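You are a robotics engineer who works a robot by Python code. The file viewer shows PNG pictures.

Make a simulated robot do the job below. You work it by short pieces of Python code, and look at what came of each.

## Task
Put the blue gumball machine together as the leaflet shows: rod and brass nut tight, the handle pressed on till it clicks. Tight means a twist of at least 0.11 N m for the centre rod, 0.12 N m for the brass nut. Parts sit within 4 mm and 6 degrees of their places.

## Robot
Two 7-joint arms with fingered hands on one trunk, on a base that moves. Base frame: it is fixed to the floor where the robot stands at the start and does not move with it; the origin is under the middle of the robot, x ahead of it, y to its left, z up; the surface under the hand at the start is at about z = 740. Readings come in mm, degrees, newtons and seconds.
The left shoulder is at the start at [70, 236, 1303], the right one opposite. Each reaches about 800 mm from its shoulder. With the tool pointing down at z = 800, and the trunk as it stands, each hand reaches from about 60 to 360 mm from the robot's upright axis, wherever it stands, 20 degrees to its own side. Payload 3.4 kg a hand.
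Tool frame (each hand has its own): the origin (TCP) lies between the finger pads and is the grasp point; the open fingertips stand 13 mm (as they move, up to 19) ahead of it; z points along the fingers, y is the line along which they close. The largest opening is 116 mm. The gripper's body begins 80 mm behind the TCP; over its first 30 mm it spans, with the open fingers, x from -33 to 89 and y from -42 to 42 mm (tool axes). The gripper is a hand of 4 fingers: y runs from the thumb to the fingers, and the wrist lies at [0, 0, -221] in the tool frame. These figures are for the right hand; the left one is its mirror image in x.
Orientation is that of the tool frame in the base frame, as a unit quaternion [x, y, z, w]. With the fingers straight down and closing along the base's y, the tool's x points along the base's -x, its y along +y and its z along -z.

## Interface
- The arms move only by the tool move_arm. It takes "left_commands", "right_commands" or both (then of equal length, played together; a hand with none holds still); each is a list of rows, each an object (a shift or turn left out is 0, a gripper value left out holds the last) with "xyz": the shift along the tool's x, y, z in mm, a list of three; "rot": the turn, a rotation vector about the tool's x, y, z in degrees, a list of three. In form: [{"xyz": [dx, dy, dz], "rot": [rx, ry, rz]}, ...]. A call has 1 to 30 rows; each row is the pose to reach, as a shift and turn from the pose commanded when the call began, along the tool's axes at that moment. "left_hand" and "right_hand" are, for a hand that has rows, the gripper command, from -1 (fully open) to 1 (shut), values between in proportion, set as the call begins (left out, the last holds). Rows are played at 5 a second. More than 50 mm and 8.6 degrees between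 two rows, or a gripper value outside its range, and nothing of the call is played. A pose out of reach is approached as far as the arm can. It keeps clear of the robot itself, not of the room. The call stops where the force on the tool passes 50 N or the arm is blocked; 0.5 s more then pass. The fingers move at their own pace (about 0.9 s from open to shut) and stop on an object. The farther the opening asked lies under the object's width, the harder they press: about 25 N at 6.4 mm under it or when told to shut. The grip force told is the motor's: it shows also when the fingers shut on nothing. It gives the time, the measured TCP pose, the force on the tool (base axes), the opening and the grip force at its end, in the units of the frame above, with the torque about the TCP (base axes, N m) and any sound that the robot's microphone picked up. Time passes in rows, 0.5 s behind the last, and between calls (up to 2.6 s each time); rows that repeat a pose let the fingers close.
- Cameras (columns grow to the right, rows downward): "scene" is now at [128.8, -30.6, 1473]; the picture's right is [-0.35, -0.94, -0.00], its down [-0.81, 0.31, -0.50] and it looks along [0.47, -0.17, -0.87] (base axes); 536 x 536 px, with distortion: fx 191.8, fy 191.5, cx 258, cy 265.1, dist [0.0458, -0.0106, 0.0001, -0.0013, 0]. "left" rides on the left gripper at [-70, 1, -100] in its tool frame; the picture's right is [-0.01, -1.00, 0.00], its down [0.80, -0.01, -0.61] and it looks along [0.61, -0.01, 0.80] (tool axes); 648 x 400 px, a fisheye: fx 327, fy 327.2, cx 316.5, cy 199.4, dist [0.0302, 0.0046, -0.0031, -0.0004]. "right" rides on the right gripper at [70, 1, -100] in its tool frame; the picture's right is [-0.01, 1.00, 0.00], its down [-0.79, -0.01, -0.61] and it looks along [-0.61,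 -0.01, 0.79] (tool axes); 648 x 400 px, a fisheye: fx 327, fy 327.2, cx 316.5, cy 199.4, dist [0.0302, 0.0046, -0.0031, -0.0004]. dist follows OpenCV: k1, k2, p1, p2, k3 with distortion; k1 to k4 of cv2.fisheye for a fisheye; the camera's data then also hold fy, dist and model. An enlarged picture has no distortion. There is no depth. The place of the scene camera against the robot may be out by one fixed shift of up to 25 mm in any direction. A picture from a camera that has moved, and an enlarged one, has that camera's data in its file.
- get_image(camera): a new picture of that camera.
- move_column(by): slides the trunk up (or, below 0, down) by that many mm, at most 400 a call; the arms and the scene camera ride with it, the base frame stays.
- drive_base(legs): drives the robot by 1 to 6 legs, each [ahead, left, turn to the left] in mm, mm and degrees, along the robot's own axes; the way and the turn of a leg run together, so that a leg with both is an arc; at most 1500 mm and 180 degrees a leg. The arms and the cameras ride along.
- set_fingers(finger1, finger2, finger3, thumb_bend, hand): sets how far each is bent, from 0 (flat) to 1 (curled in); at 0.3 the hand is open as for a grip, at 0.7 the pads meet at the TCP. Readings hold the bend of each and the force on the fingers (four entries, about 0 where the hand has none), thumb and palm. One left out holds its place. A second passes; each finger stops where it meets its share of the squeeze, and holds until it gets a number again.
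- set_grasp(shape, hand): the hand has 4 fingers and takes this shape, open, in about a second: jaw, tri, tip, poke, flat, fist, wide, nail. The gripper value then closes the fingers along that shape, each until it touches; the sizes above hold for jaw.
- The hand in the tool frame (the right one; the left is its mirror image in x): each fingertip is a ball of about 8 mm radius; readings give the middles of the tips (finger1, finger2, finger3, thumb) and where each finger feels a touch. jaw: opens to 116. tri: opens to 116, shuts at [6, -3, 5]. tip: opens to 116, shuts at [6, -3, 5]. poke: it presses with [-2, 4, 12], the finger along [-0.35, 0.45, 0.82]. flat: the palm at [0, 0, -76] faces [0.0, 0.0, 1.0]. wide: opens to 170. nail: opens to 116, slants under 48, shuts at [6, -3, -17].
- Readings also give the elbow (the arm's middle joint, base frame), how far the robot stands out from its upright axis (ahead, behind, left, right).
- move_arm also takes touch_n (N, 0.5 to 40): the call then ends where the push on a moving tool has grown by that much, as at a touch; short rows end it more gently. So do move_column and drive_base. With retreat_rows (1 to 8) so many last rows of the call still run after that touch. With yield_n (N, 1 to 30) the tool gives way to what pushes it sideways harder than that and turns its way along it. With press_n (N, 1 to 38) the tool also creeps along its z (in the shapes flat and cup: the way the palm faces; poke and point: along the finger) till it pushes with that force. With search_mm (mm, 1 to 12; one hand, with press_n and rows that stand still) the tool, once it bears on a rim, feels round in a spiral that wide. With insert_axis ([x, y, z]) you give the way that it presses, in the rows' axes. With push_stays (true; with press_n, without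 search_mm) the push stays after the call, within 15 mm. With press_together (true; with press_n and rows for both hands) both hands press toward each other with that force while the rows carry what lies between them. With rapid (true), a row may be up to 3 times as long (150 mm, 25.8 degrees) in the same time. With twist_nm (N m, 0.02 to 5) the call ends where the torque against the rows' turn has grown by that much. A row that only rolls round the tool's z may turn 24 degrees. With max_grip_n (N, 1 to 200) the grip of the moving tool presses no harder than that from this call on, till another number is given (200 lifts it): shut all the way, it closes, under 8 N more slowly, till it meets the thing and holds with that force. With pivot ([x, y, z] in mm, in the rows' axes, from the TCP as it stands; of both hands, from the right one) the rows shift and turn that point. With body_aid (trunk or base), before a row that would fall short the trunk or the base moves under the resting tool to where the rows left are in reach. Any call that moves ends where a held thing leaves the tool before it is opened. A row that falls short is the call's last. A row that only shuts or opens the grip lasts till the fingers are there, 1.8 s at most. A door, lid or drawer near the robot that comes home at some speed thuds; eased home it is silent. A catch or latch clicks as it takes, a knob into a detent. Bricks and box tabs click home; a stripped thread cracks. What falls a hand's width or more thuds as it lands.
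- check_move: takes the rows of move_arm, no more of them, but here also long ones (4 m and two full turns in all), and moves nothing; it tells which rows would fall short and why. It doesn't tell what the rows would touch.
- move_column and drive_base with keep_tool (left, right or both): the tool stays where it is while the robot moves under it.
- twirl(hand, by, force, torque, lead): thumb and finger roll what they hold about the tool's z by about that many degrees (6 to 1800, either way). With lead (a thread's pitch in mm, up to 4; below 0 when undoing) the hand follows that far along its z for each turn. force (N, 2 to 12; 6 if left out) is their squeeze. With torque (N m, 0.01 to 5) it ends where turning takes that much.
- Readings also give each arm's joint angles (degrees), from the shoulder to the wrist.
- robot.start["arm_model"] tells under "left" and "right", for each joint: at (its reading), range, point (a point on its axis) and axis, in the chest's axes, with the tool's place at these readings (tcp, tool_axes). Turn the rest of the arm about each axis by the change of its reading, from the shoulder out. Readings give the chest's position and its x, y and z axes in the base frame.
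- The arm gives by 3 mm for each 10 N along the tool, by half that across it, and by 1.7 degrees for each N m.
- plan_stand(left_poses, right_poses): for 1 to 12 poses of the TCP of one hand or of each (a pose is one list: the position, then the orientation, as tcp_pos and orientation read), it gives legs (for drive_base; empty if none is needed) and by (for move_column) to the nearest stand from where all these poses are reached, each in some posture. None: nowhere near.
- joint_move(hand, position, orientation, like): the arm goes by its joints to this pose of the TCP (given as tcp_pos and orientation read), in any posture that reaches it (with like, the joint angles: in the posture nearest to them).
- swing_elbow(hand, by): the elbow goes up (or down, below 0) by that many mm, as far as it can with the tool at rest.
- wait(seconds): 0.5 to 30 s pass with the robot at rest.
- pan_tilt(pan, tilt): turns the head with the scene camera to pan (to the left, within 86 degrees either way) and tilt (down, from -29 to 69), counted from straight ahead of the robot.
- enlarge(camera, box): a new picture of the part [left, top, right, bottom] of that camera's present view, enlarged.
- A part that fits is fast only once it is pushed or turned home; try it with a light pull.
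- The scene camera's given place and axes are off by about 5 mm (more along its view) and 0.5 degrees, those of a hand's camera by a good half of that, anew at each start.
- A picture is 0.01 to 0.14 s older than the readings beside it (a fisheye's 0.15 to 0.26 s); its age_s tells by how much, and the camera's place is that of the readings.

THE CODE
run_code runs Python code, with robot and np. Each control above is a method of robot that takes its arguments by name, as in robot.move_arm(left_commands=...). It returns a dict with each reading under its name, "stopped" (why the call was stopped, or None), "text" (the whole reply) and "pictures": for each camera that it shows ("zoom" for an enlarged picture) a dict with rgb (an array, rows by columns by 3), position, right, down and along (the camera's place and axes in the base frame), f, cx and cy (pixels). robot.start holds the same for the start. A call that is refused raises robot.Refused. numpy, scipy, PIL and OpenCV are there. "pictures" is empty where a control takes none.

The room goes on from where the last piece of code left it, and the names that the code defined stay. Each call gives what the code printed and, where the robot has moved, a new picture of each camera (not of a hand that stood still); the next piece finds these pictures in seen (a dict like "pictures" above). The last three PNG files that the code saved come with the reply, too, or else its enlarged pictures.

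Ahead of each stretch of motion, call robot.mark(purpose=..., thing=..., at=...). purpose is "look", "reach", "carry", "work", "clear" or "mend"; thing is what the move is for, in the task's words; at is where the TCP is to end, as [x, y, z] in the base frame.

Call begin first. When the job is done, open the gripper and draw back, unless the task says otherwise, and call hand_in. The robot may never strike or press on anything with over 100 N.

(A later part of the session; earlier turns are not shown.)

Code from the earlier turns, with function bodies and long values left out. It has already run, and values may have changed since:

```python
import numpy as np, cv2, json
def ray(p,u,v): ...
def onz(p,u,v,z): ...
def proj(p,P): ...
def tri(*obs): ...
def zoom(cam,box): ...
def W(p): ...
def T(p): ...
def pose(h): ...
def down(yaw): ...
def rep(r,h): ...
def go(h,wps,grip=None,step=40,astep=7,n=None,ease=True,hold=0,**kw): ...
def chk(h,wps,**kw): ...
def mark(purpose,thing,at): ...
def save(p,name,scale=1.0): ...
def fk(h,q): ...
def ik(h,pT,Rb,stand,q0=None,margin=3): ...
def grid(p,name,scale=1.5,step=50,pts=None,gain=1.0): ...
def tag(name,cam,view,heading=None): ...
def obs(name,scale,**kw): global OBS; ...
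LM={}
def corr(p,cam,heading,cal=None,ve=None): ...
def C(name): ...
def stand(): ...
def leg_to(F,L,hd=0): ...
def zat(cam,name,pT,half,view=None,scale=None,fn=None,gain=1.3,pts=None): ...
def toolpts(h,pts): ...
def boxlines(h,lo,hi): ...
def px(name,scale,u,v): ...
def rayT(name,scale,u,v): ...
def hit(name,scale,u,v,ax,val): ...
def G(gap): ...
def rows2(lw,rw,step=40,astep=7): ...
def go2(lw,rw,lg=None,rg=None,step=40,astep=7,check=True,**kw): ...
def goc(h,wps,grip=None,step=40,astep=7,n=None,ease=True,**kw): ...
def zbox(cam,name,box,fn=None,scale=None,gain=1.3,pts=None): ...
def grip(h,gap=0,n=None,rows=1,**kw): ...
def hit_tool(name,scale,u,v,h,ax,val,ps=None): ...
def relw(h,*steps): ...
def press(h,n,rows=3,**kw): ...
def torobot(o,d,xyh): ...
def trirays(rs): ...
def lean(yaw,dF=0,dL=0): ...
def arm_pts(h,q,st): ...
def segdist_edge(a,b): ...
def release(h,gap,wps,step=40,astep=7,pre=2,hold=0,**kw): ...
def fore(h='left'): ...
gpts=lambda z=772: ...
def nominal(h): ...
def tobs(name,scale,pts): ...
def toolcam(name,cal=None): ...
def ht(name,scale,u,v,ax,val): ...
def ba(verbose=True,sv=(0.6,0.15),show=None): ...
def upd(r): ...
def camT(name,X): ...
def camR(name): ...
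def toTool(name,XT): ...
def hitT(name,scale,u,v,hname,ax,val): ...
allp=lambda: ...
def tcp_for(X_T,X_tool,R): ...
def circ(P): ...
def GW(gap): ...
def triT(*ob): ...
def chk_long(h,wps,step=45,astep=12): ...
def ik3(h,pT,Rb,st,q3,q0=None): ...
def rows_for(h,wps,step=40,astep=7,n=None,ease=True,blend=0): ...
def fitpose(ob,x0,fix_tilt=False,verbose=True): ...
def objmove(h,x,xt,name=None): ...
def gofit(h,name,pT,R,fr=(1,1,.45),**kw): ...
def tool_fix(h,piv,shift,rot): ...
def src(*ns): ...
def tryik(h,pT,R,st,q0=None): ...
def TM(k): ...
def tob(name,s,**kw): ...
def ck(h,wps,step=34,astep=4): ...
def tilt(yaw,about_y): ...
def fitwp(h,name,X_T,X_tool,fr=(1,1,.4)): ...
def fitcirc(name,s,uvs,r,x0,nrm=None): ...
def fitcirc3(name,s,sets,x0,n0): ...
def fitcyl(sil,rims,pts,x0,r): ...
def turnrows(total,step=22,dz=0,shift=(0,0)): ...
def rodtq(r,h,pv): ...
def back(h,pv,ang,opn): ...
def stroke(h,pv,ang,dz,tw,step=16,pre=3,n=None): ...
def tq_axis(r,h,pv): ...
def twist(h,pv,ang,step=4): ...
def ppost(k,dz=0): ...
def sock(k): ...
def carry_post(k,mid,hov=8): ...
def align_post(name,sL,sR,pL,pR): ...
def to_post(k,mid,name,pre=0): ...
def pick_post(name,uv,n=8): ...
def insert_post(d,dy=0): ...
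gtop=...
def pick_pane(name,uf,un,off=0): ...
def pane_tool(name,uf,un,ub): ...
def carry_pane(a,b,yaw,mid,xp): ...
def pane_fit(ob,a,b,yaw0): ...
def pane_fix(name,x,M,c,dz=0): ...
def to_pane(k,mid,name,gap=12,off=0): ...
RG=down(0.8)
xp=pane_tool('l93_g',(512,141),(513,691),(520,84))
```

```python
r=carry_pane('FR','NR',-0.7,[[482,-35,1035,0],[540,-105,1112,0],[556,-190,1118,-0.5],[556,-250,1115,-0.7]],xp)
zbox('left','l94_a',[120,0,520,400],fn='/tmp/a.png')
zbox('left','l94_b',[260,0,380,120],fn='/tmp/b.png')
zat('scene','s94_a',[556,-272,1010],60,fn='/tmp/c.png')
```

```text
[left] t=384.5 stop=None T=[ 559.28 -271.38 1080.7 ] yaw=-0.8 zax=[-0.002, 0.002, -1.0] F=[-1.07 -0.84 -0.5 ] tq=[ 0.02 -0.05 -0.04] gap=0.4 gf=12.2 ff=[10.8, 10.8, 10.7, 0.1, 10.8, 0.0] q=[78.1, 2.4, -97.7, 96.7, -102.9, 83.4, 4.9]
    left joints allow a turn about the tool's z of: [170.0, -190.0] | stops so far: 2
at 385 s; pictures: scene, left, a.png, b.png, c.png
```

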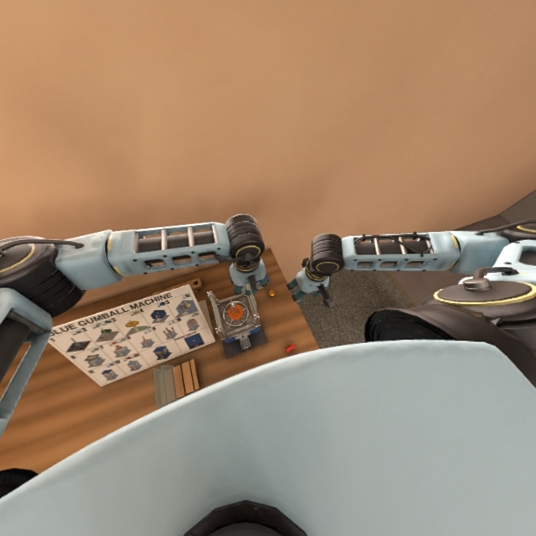

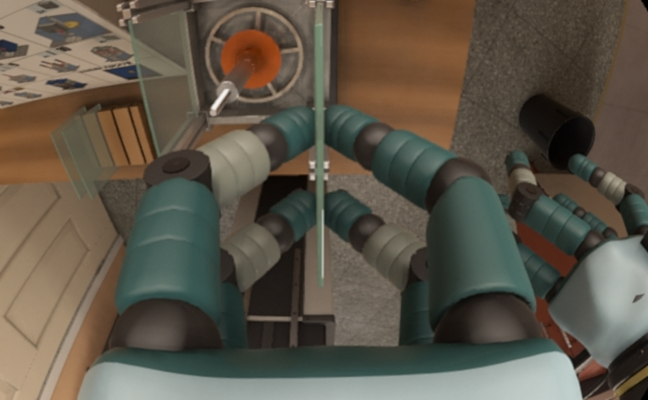

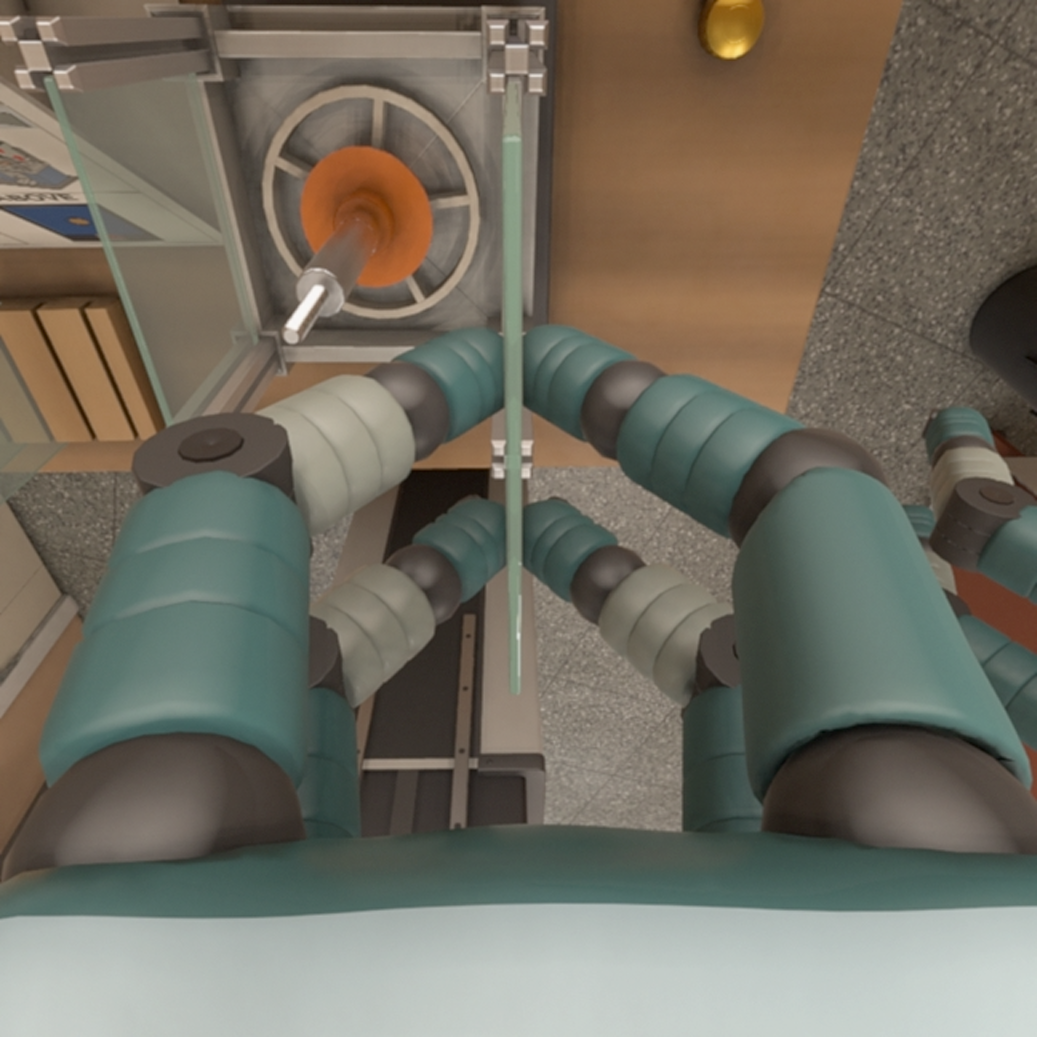

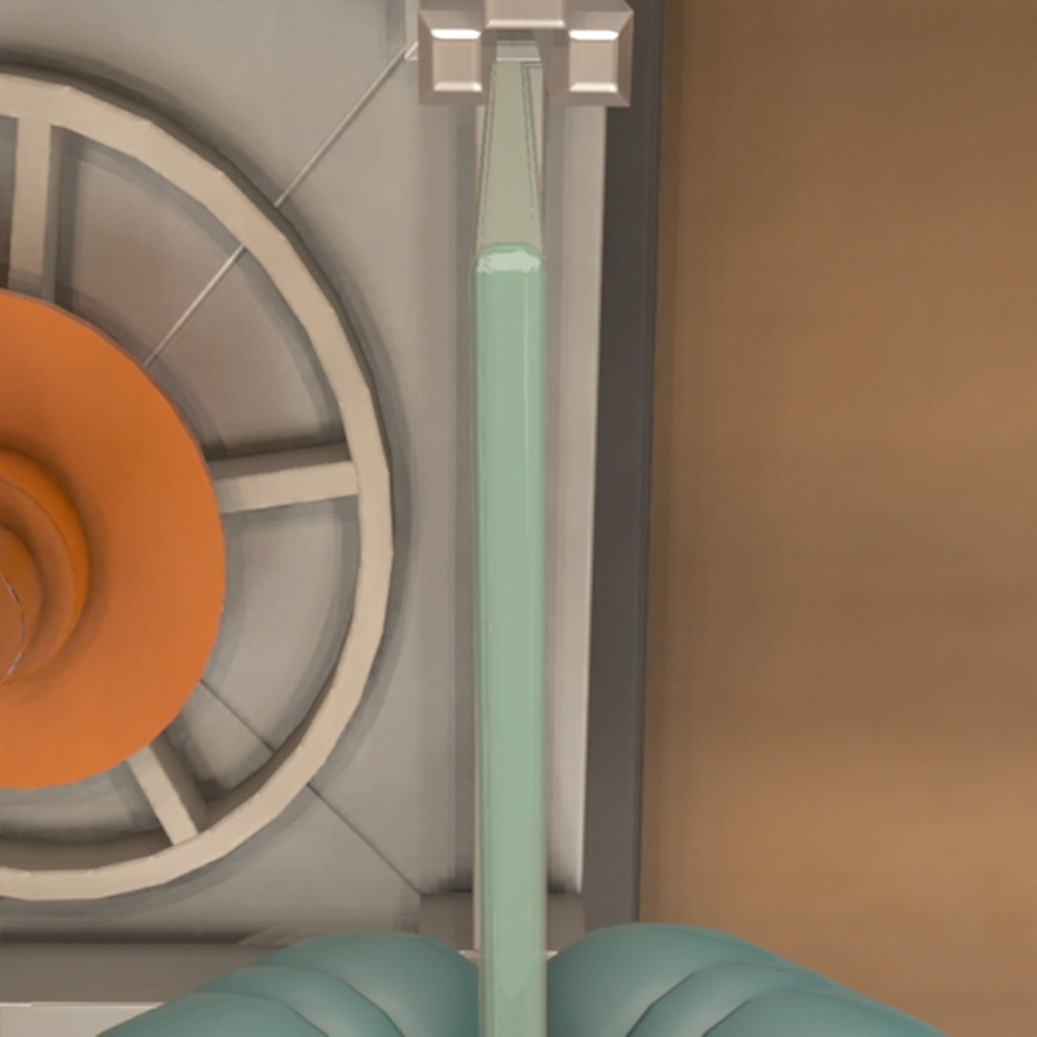

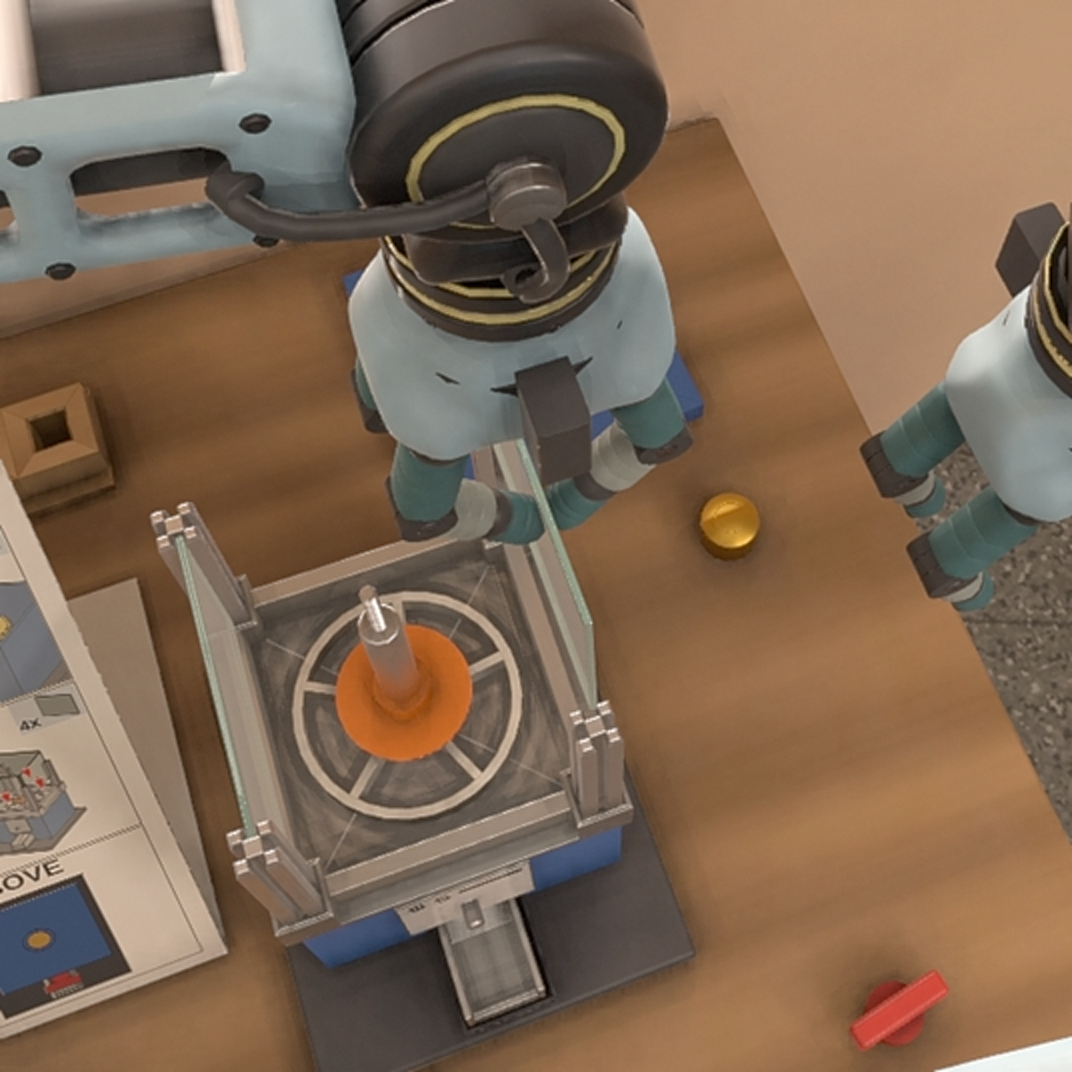

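```python
obs('l94_a',1.6,QFR=(516,57),QFL=(33,56),QNR=(512,458),rod_top=(291,336))
obs('s94_a',2,QFL=(176,524),QNL=(253,846),QNR=(596,724),rod_top=(368,591))
ba(sv=(1.1,0.15),verbose=False)
for k in ['QFL','QFR','QNR','QNL','rod_top']: print(k,LM[k].round(1))
x,M,c=pane_fit([('l94_b',1.6,(511,63),(1,0)),('l94_b',1.6,(509,247),(1,1)),('l94_a',1.6,(515,693),(-1,1)),('s94_a',2,(590,622),(-1,1))],'FR','NR',0)
print(camT('l94_a',[0,0,0]))
zbox('left','l94_c',[290,150,350,210],fn='/tmp/a.png')
zat('scene','s94_b',[497,-271,985],15,fn='/tmp/b.png')
zat('right','r94_a',[556,-272,1000],75,fn='/tmp/c.png')
```

```text
QFL [ 620.4 -148.6  979. ]
QFR [ 618.5 -272.9  978.9]
QNR [ 494.7 -271.2  978.7]
QNL [ 496.9 -146.8  977.2]
rod_top [ 557.4 -209.9 1011.4]
foot along/across/up [-0.33  0.05 12.28] roll,pitch,yaw [-0.65  0.58  0.71] res 3.3 ends across [np.float64(0.76), np.float64(-0.67)]
[ 557.74 -271.27 1082.22]
at 385 s; pictures: a.png, b.png, c.png
```

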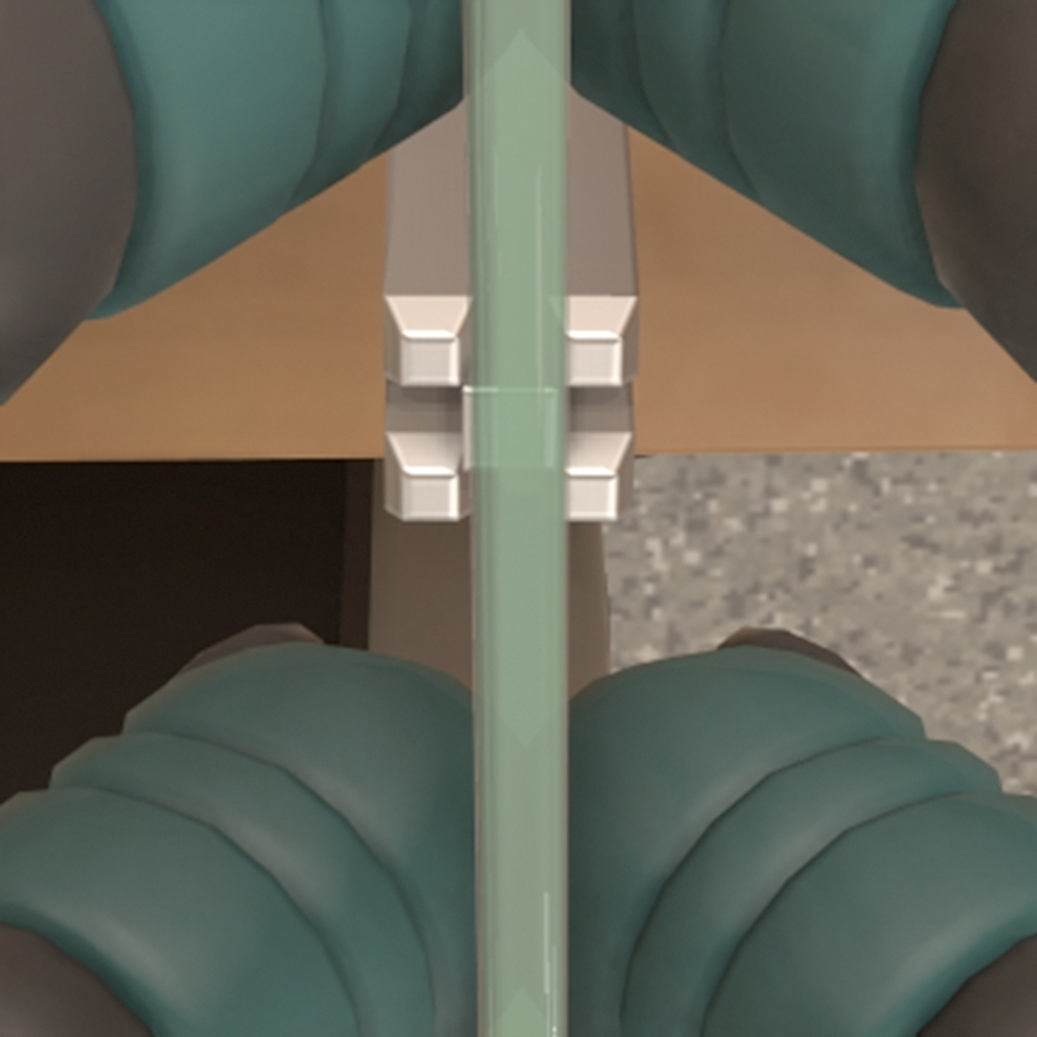

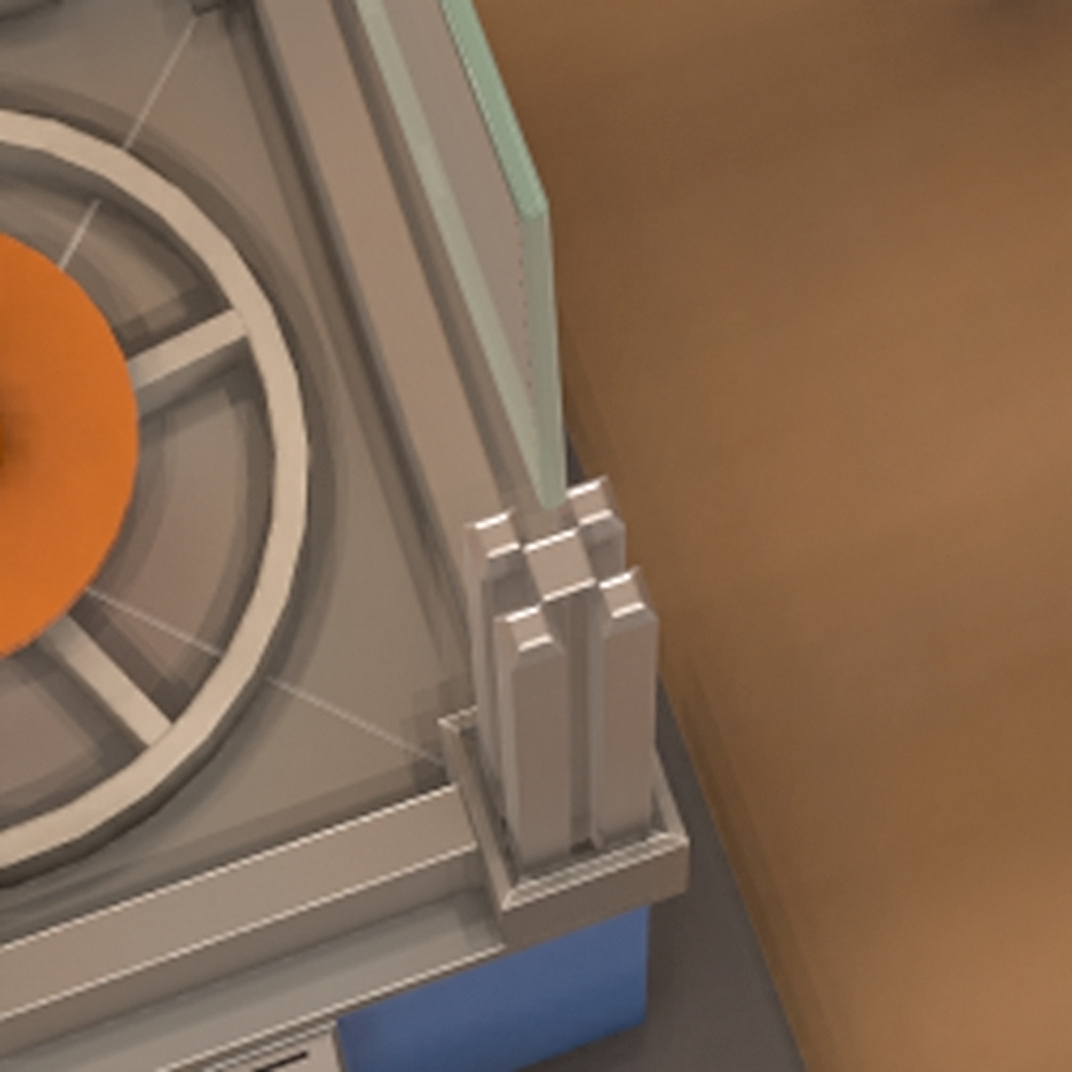

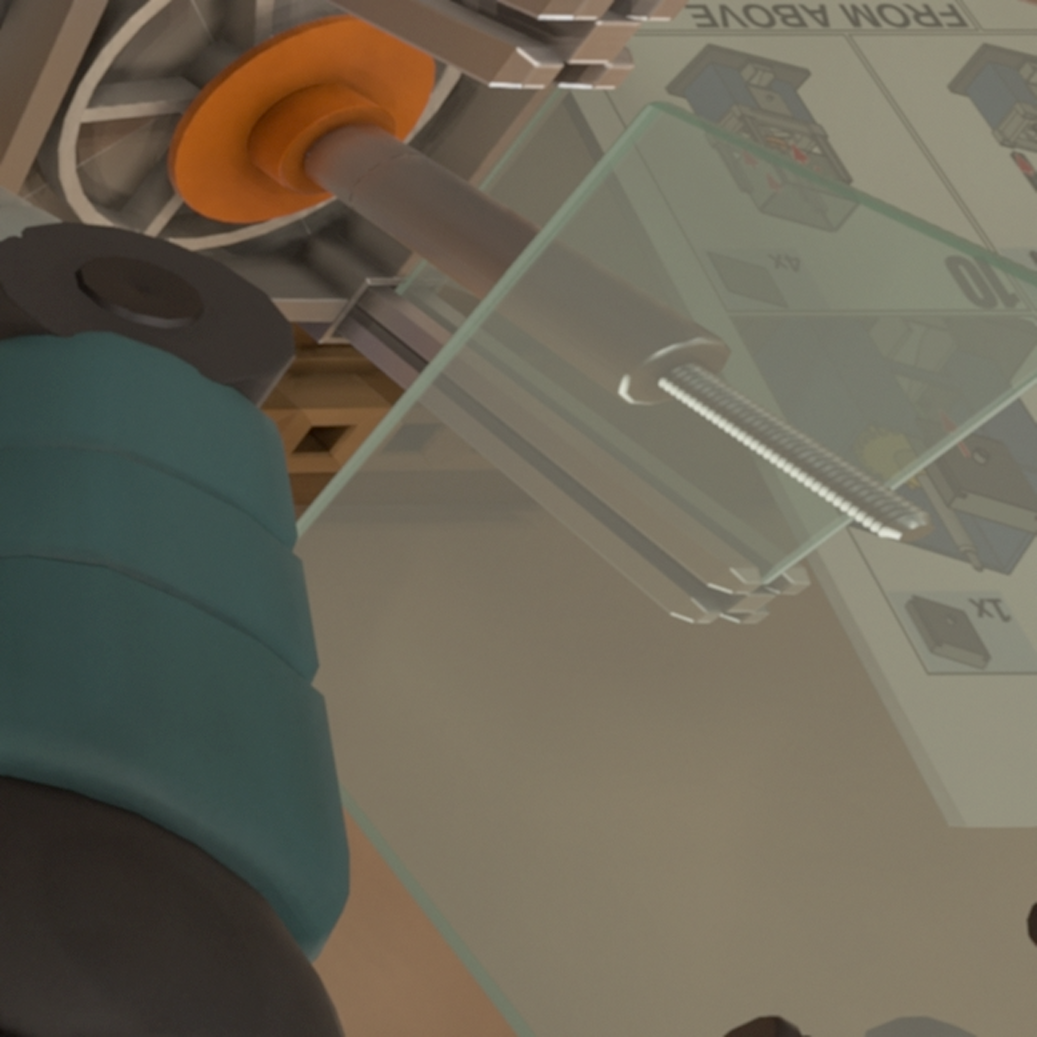

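```python
obs('s94_b',2,QNR=(559,566))
obs('l94_c',1.6,QNR=(510,428))
obs('r94_a',1.6,QNR=(575,40),rod_top=(912,530),QFL=(740,595))
ba(sv=(1.1,0.15),verbose=False)
for k in ['QFL','QFR','QNR','QNL','rod_top']: print(k,LM[k].round(1))
x,M,c=pane_fit([('l94_b',1.6,(511,63),(1,0)),('l94_b',1.6,(509,247),(1,1)),('l94_a',1.6,(515,693),(-1,1)),('s94_b',2,(537,213),(-1,1)),('s94_b',2,(553,505),(-1,0)),('r94_a',1.6,(654,101),(-1,0))],'FR','NR',0)
x,M,c=pane_fit([('l94_b',1.6,(511,63),(1,0)),('l94_b',1.6,(509,247),(1,1)),('l94_a',1.6,(515,693),(-1,1)),('s94_b',2,(537,213),(-1,1)),('s94_b',2,(553,505),(-1,0))],'FR','NR',0)
print(camT('l94_a',[0,0,0]))
```

```text
QFL [ 620.5 -148.6  978.8]
QFR [ 618.7 -273.   978.9]
QNR [ 494.8 -271.3  978.5]
QNL [ 497.  -146.9  977.3]
rod_top [ 557.4 -209.9 1011.9]
foot along/across/up [-1.09  0.27 10.73] roll,pitch,yaw [-0.57  0.97  0.63] res 10.0 ends across [np.float64(0.9), np.float64(-0.36)]
foot along/across/up [-0.32  0.05  7.81] roll,pitch,yaw [-0.6   0.35  0.79] res 7.6 ends across [np.float64(0.84), np.float64(-0.74)]
[ 557.85 -271.31 1081.42]
at 385 s; pictures: none, as the robot has not moved
```

```python
x=np.array([-0.6,0.1,9.5,-0.6,0.55,0.7])
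p1,R1=pane_fix('l94_a',x,M,c)
mark('carry','pane',p1+[0,0,-104])
r=go('left',[(p1,R1),(p1+[0,0,-.5],R1),(p1+[0,0,-24],R1)],step=3.5,touch_n=3,ease=False)
if not r['stopped']:
    r=go('left',[(p1+[0,0,-95],R1),(p1+[0,0,-107],R1)],step=6,touch_n=4,ease=False)
zbox('left','l95_a',[120,0,520,400],fn='/tmp/a.png')
```

```text
hand shift [-0.3 -1.1  0. ]
[left] t=386.6 stop=None T=[ 558.07 -272.39 1055.1 ] yaw=-1.4 zax=[0.009, 0.008, -1.0] F=[-0.32 -0.02 -0.8 ] tq=[0.   0.   0.03] gap=0.5 gf=11.9 ff=[11.3, 10.8, 10.8, 0.0, 11.3, 0.0] q=[76.2, 1.4, -100.3, 95.0, -105.5, 81.2, 4.7]
    left joints allow a turn about the tool's z of: [170.0, -190.0] | stops so far: 2
[left] t=390.4 stop=None T=[ 559.46 -274.85  973.8 ] yaw=-1.4 zax=[0.005, 0.009, -1.0] F=[-0.32 -0.02  0.6 ] tq=[0.01 0.03 0.03] gap=0.3 gf=11.9 ff=[10.5, 10.8, 11.1, 0.0, 10.2, 0.0] q=[68.5, -1.8, -107.2, 84.6, -111.3, 73.2, 1.5]
    left joints allow a turn about the tool's z of: [170.0, -200.0] | stops so far: 2
at 390 s; pictures: scene, left, a.png
```

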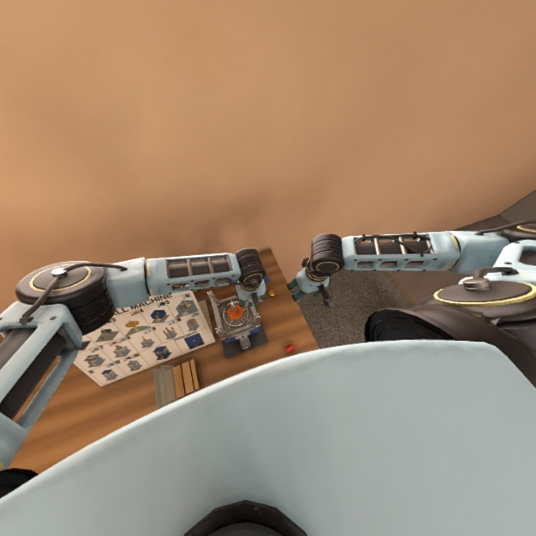

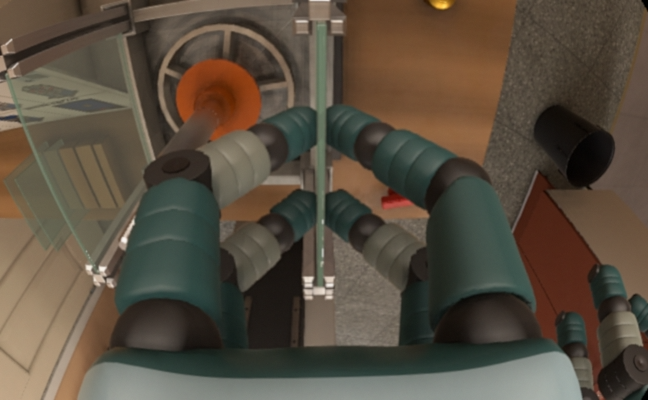

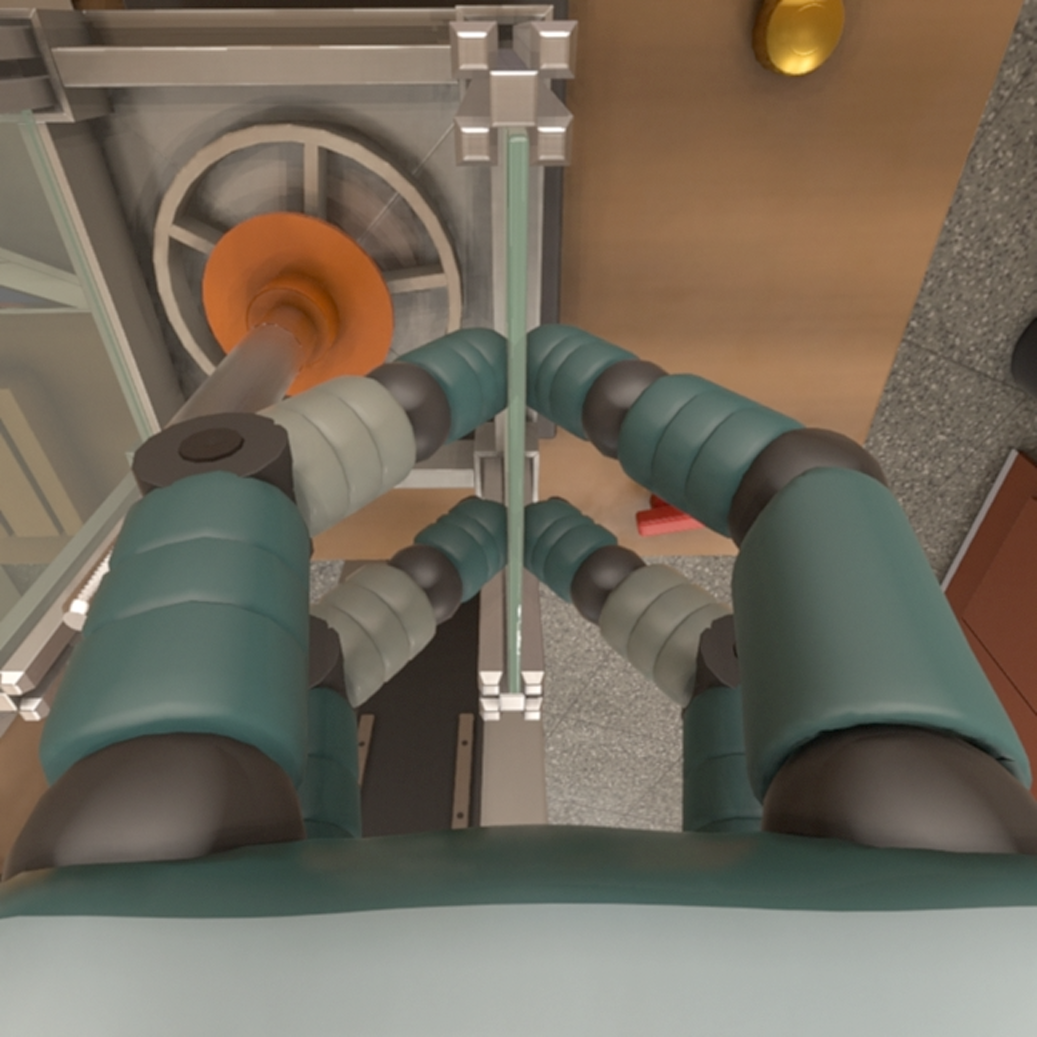

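```python
zat('scene','s95_a',[430,85,830],45,fn='/tmp/a.png')
for k in ['G3','G4']: print(k,LM[k+'_n'].round(1),LM[k+'_f'].round(1))
print(RG.as_matrix().round(3), np.round(down(0).as_matrix(),3))
```

```text
G3 [370.7  67.8 845.5] [486.   69.5 844.6]
G4 [370.3  99.9 845.4] [485.6 101.6 844.4]
[[-0.94  0.35  0.  ]
 [ 0.35  0.94  0.  ]
 [ 0.    0.   -1.  ]] [[-0.93  0.36  0.  ]
 [ 0.36  0.93  0.  ]
 [ 0.    0.   -1.  ]]
at 390 s; pictures: a.png
```

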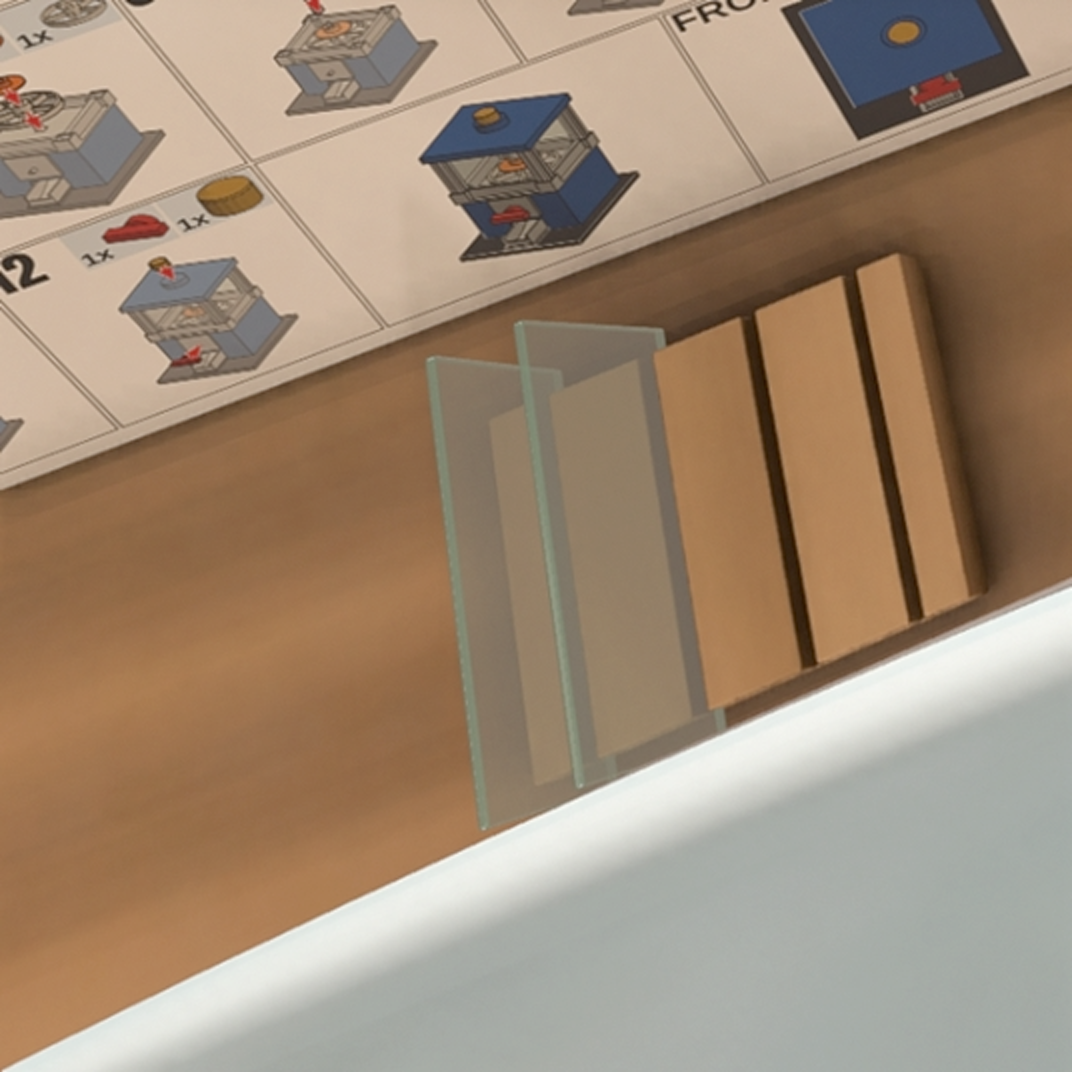

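```python
for nm,uv in dict(G3f=(519,322),G3n=(580,786),G4f=(431,358),G4n=(484,828)).items():
    print(nm,hit('s95_a',2,*uv,2,845.3).round(1))
print(GW, G(12), G(30))
```

```text
G3f [485.6  76.8 845.3]
G3n [370.   74.9 845.3]
G4f [485.  101.1 845.3]
G4n [369.6  99.4 845.3]
<function GW at 0x7fc85238e660> 0.7931034482758621 0.48275862068965514
at 390 s; pictures: none, as the robot has not moved
```

```python
LM['G3_n']=np.array([370,74.9,845.3]);LM['G3_f']=np.array([485.6,76.8,845.3])
to_pane('G3',[[548,-262,1038,-1],[495,-150,1040,0],[448,-20,990,0.5],[430,62,930,0.8]],'l96_h',gap=12,off=-2)
```

```text
[left] t=395.3 stop=None T=[426.79  73.13 872.  ] yaw=0.7 zax=[0.0, 0.0, -1.0] F=[-1.26 -0.06  0.6 ] tq=[ 0.01 -0.02 -0.01] gap=12.1 gf=0.1 ff=[0.0, 0.0, 0.0, 0.1, 0.1, 0.0] q=[51.1, 65.6, -121.0, 120.0, -150.8, 50.2, -5.7]
    left joints allow a turn about the tool's z of: [180.0, -190.0] | stops so far: 2
at 395 s; pictures: scene, left, a.png
```

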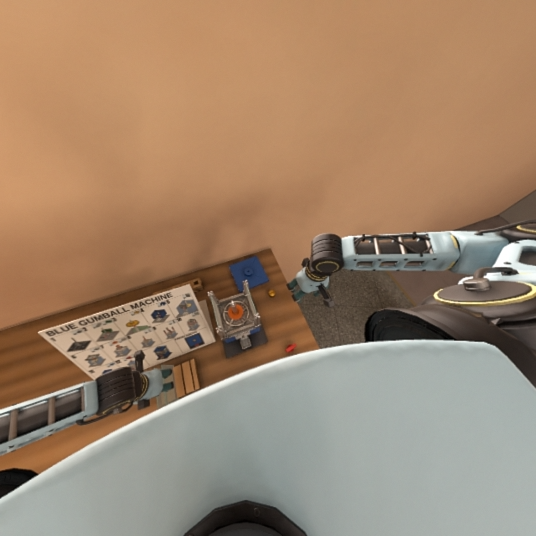

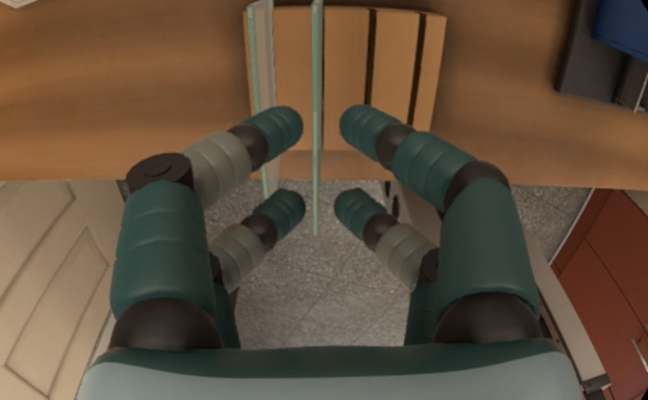

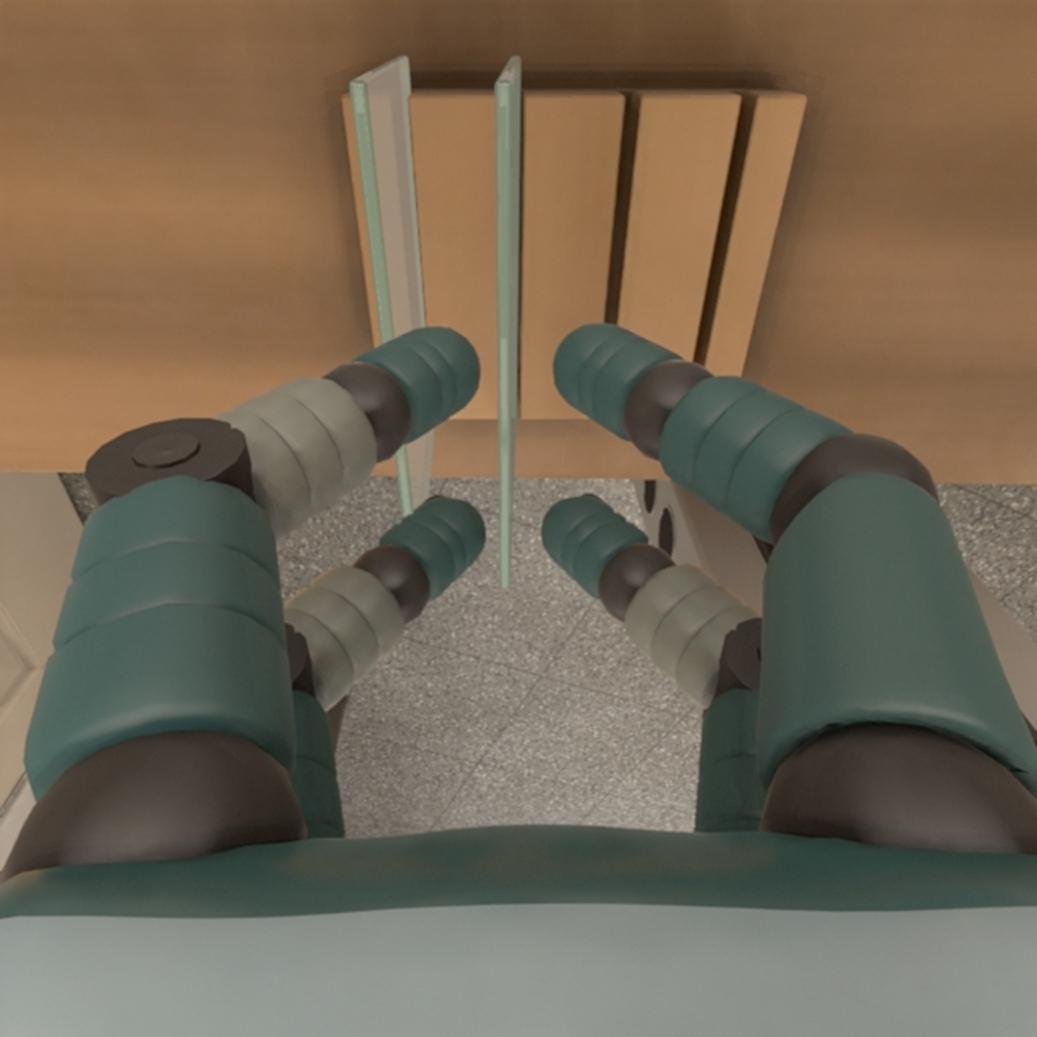

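```python
r=pick_pane('l96_h',(502,82),(505,587),off=-2.5)
zbox('left','l97_g',[120,0,520,400],fn='/tmp/a.png')
```

```text
pane [486.2  77.4 845.8] [371.6  75.1 845.8] len 114.6 yaw 1.2
left d [  3.3  -0.2 -30.1]
[left] t=397.1 stop=None T=[429.36  76.17 841.7 ] yaw=0.7 zax=[0.0, 0.0, -1.0] F=[-0.22  0.02 -0.2 ] tq=[ 0.03  0.02 -0.01] gap=12.1 gf=0.0 ff=[0.1, 0.0, 0.0, 0.0, 0.1, 0.0] q=[48.1, 61.2, -120.4, 112.7, -151.4, 46.6, -4.7]
    left joints allow a turn about the tool's z of: [180.0, -240.0] | stops so far: 2
[left] t=398.4 stop=None T=[429.4   76.08 841.5 ] yaw=0.8 zax=[-0.002, -0.0, -1.0] F=[ 0.44 -0.58  0.  ] tq=[0.   0.02 0.04] gap=0.0 gf=12.4 ff=[11.3, 10.7, 11.6, 0.0, 10.9, 0.1] q=[48.1, 61.2, -120.4, 112.7, -151.4, 46.5, -4.7]
    left joints allow a turn about the tool's z of: [180.0, -240.0] | stops so far: 2
   tips [[-19.8, 7.8, 4.7], [19.7, 8.2, 5.1], [19.5, -6.2, 5.5], [-18.5, -5.6, 3.4]]
at 398 s; pictures: scene, left, a.png
```

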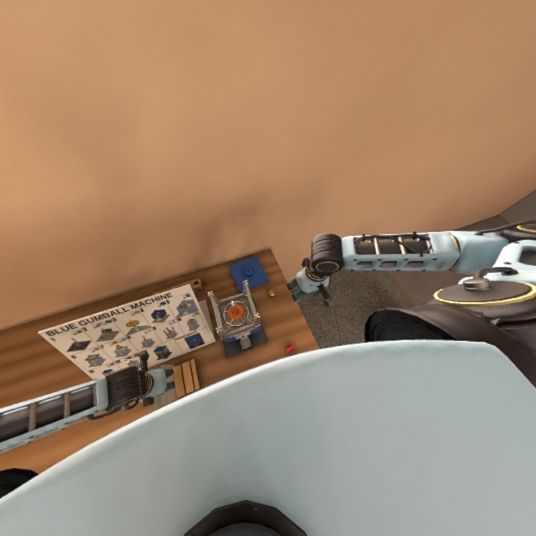

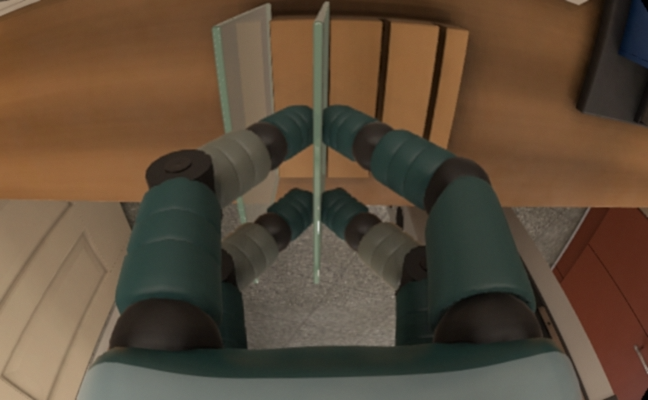

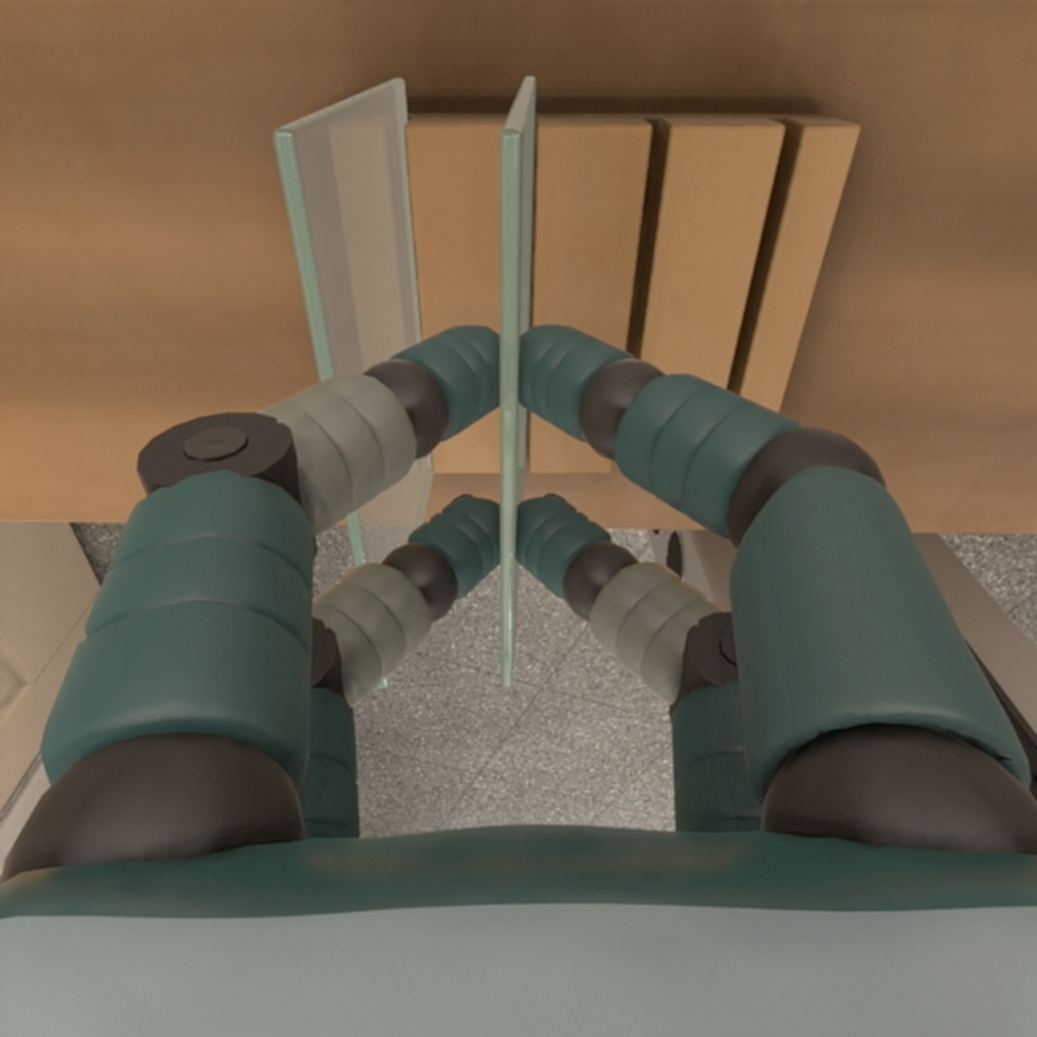

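```python
xp=pane_tool('l97_g',(511,132),(507,685),(530,78))
r=carry_pane('FL','FR',89.0,[[470,20,1035,18],[530,-70,1112,48],[588,-155,1118,76],[616,-206,1115,89]],xp)
zbox('left','l98_a',[120,0,520,400],fn='/tmp/a.png')
zbox('left','l98_b',[260,0,380,120],fn='/tmp/b.png')
zat('scene','s98_a',[600,-210,1000],45,fn='/tmp/c.png')
```

```text
pane in tool [ 0.5   1.4  -3.62  3.47 -0.39  0.08] 0.55
[left] t=403.1 stop=None T=[ 619.05 -211.05 1076.2 ] yaw=89.0 zax=[0.004, 0.002, -1.0] F=[0.09 0.04 0.2 ] tq=[0. 0. 0.] gap=0.0 gf=12.5 ff=[11.6, 11.7, 12.0, 0.1, 11.2, 0.0] q=[71.5, 13.8, -89.6, 96.3, -108.6, 88.0, 81.7]
    left joints allow a turn about the tool's z of: [250.0, -110.0] | stops so far: 2
at 403 s; pictures: scene, left, a.png, b.png, c.png
```

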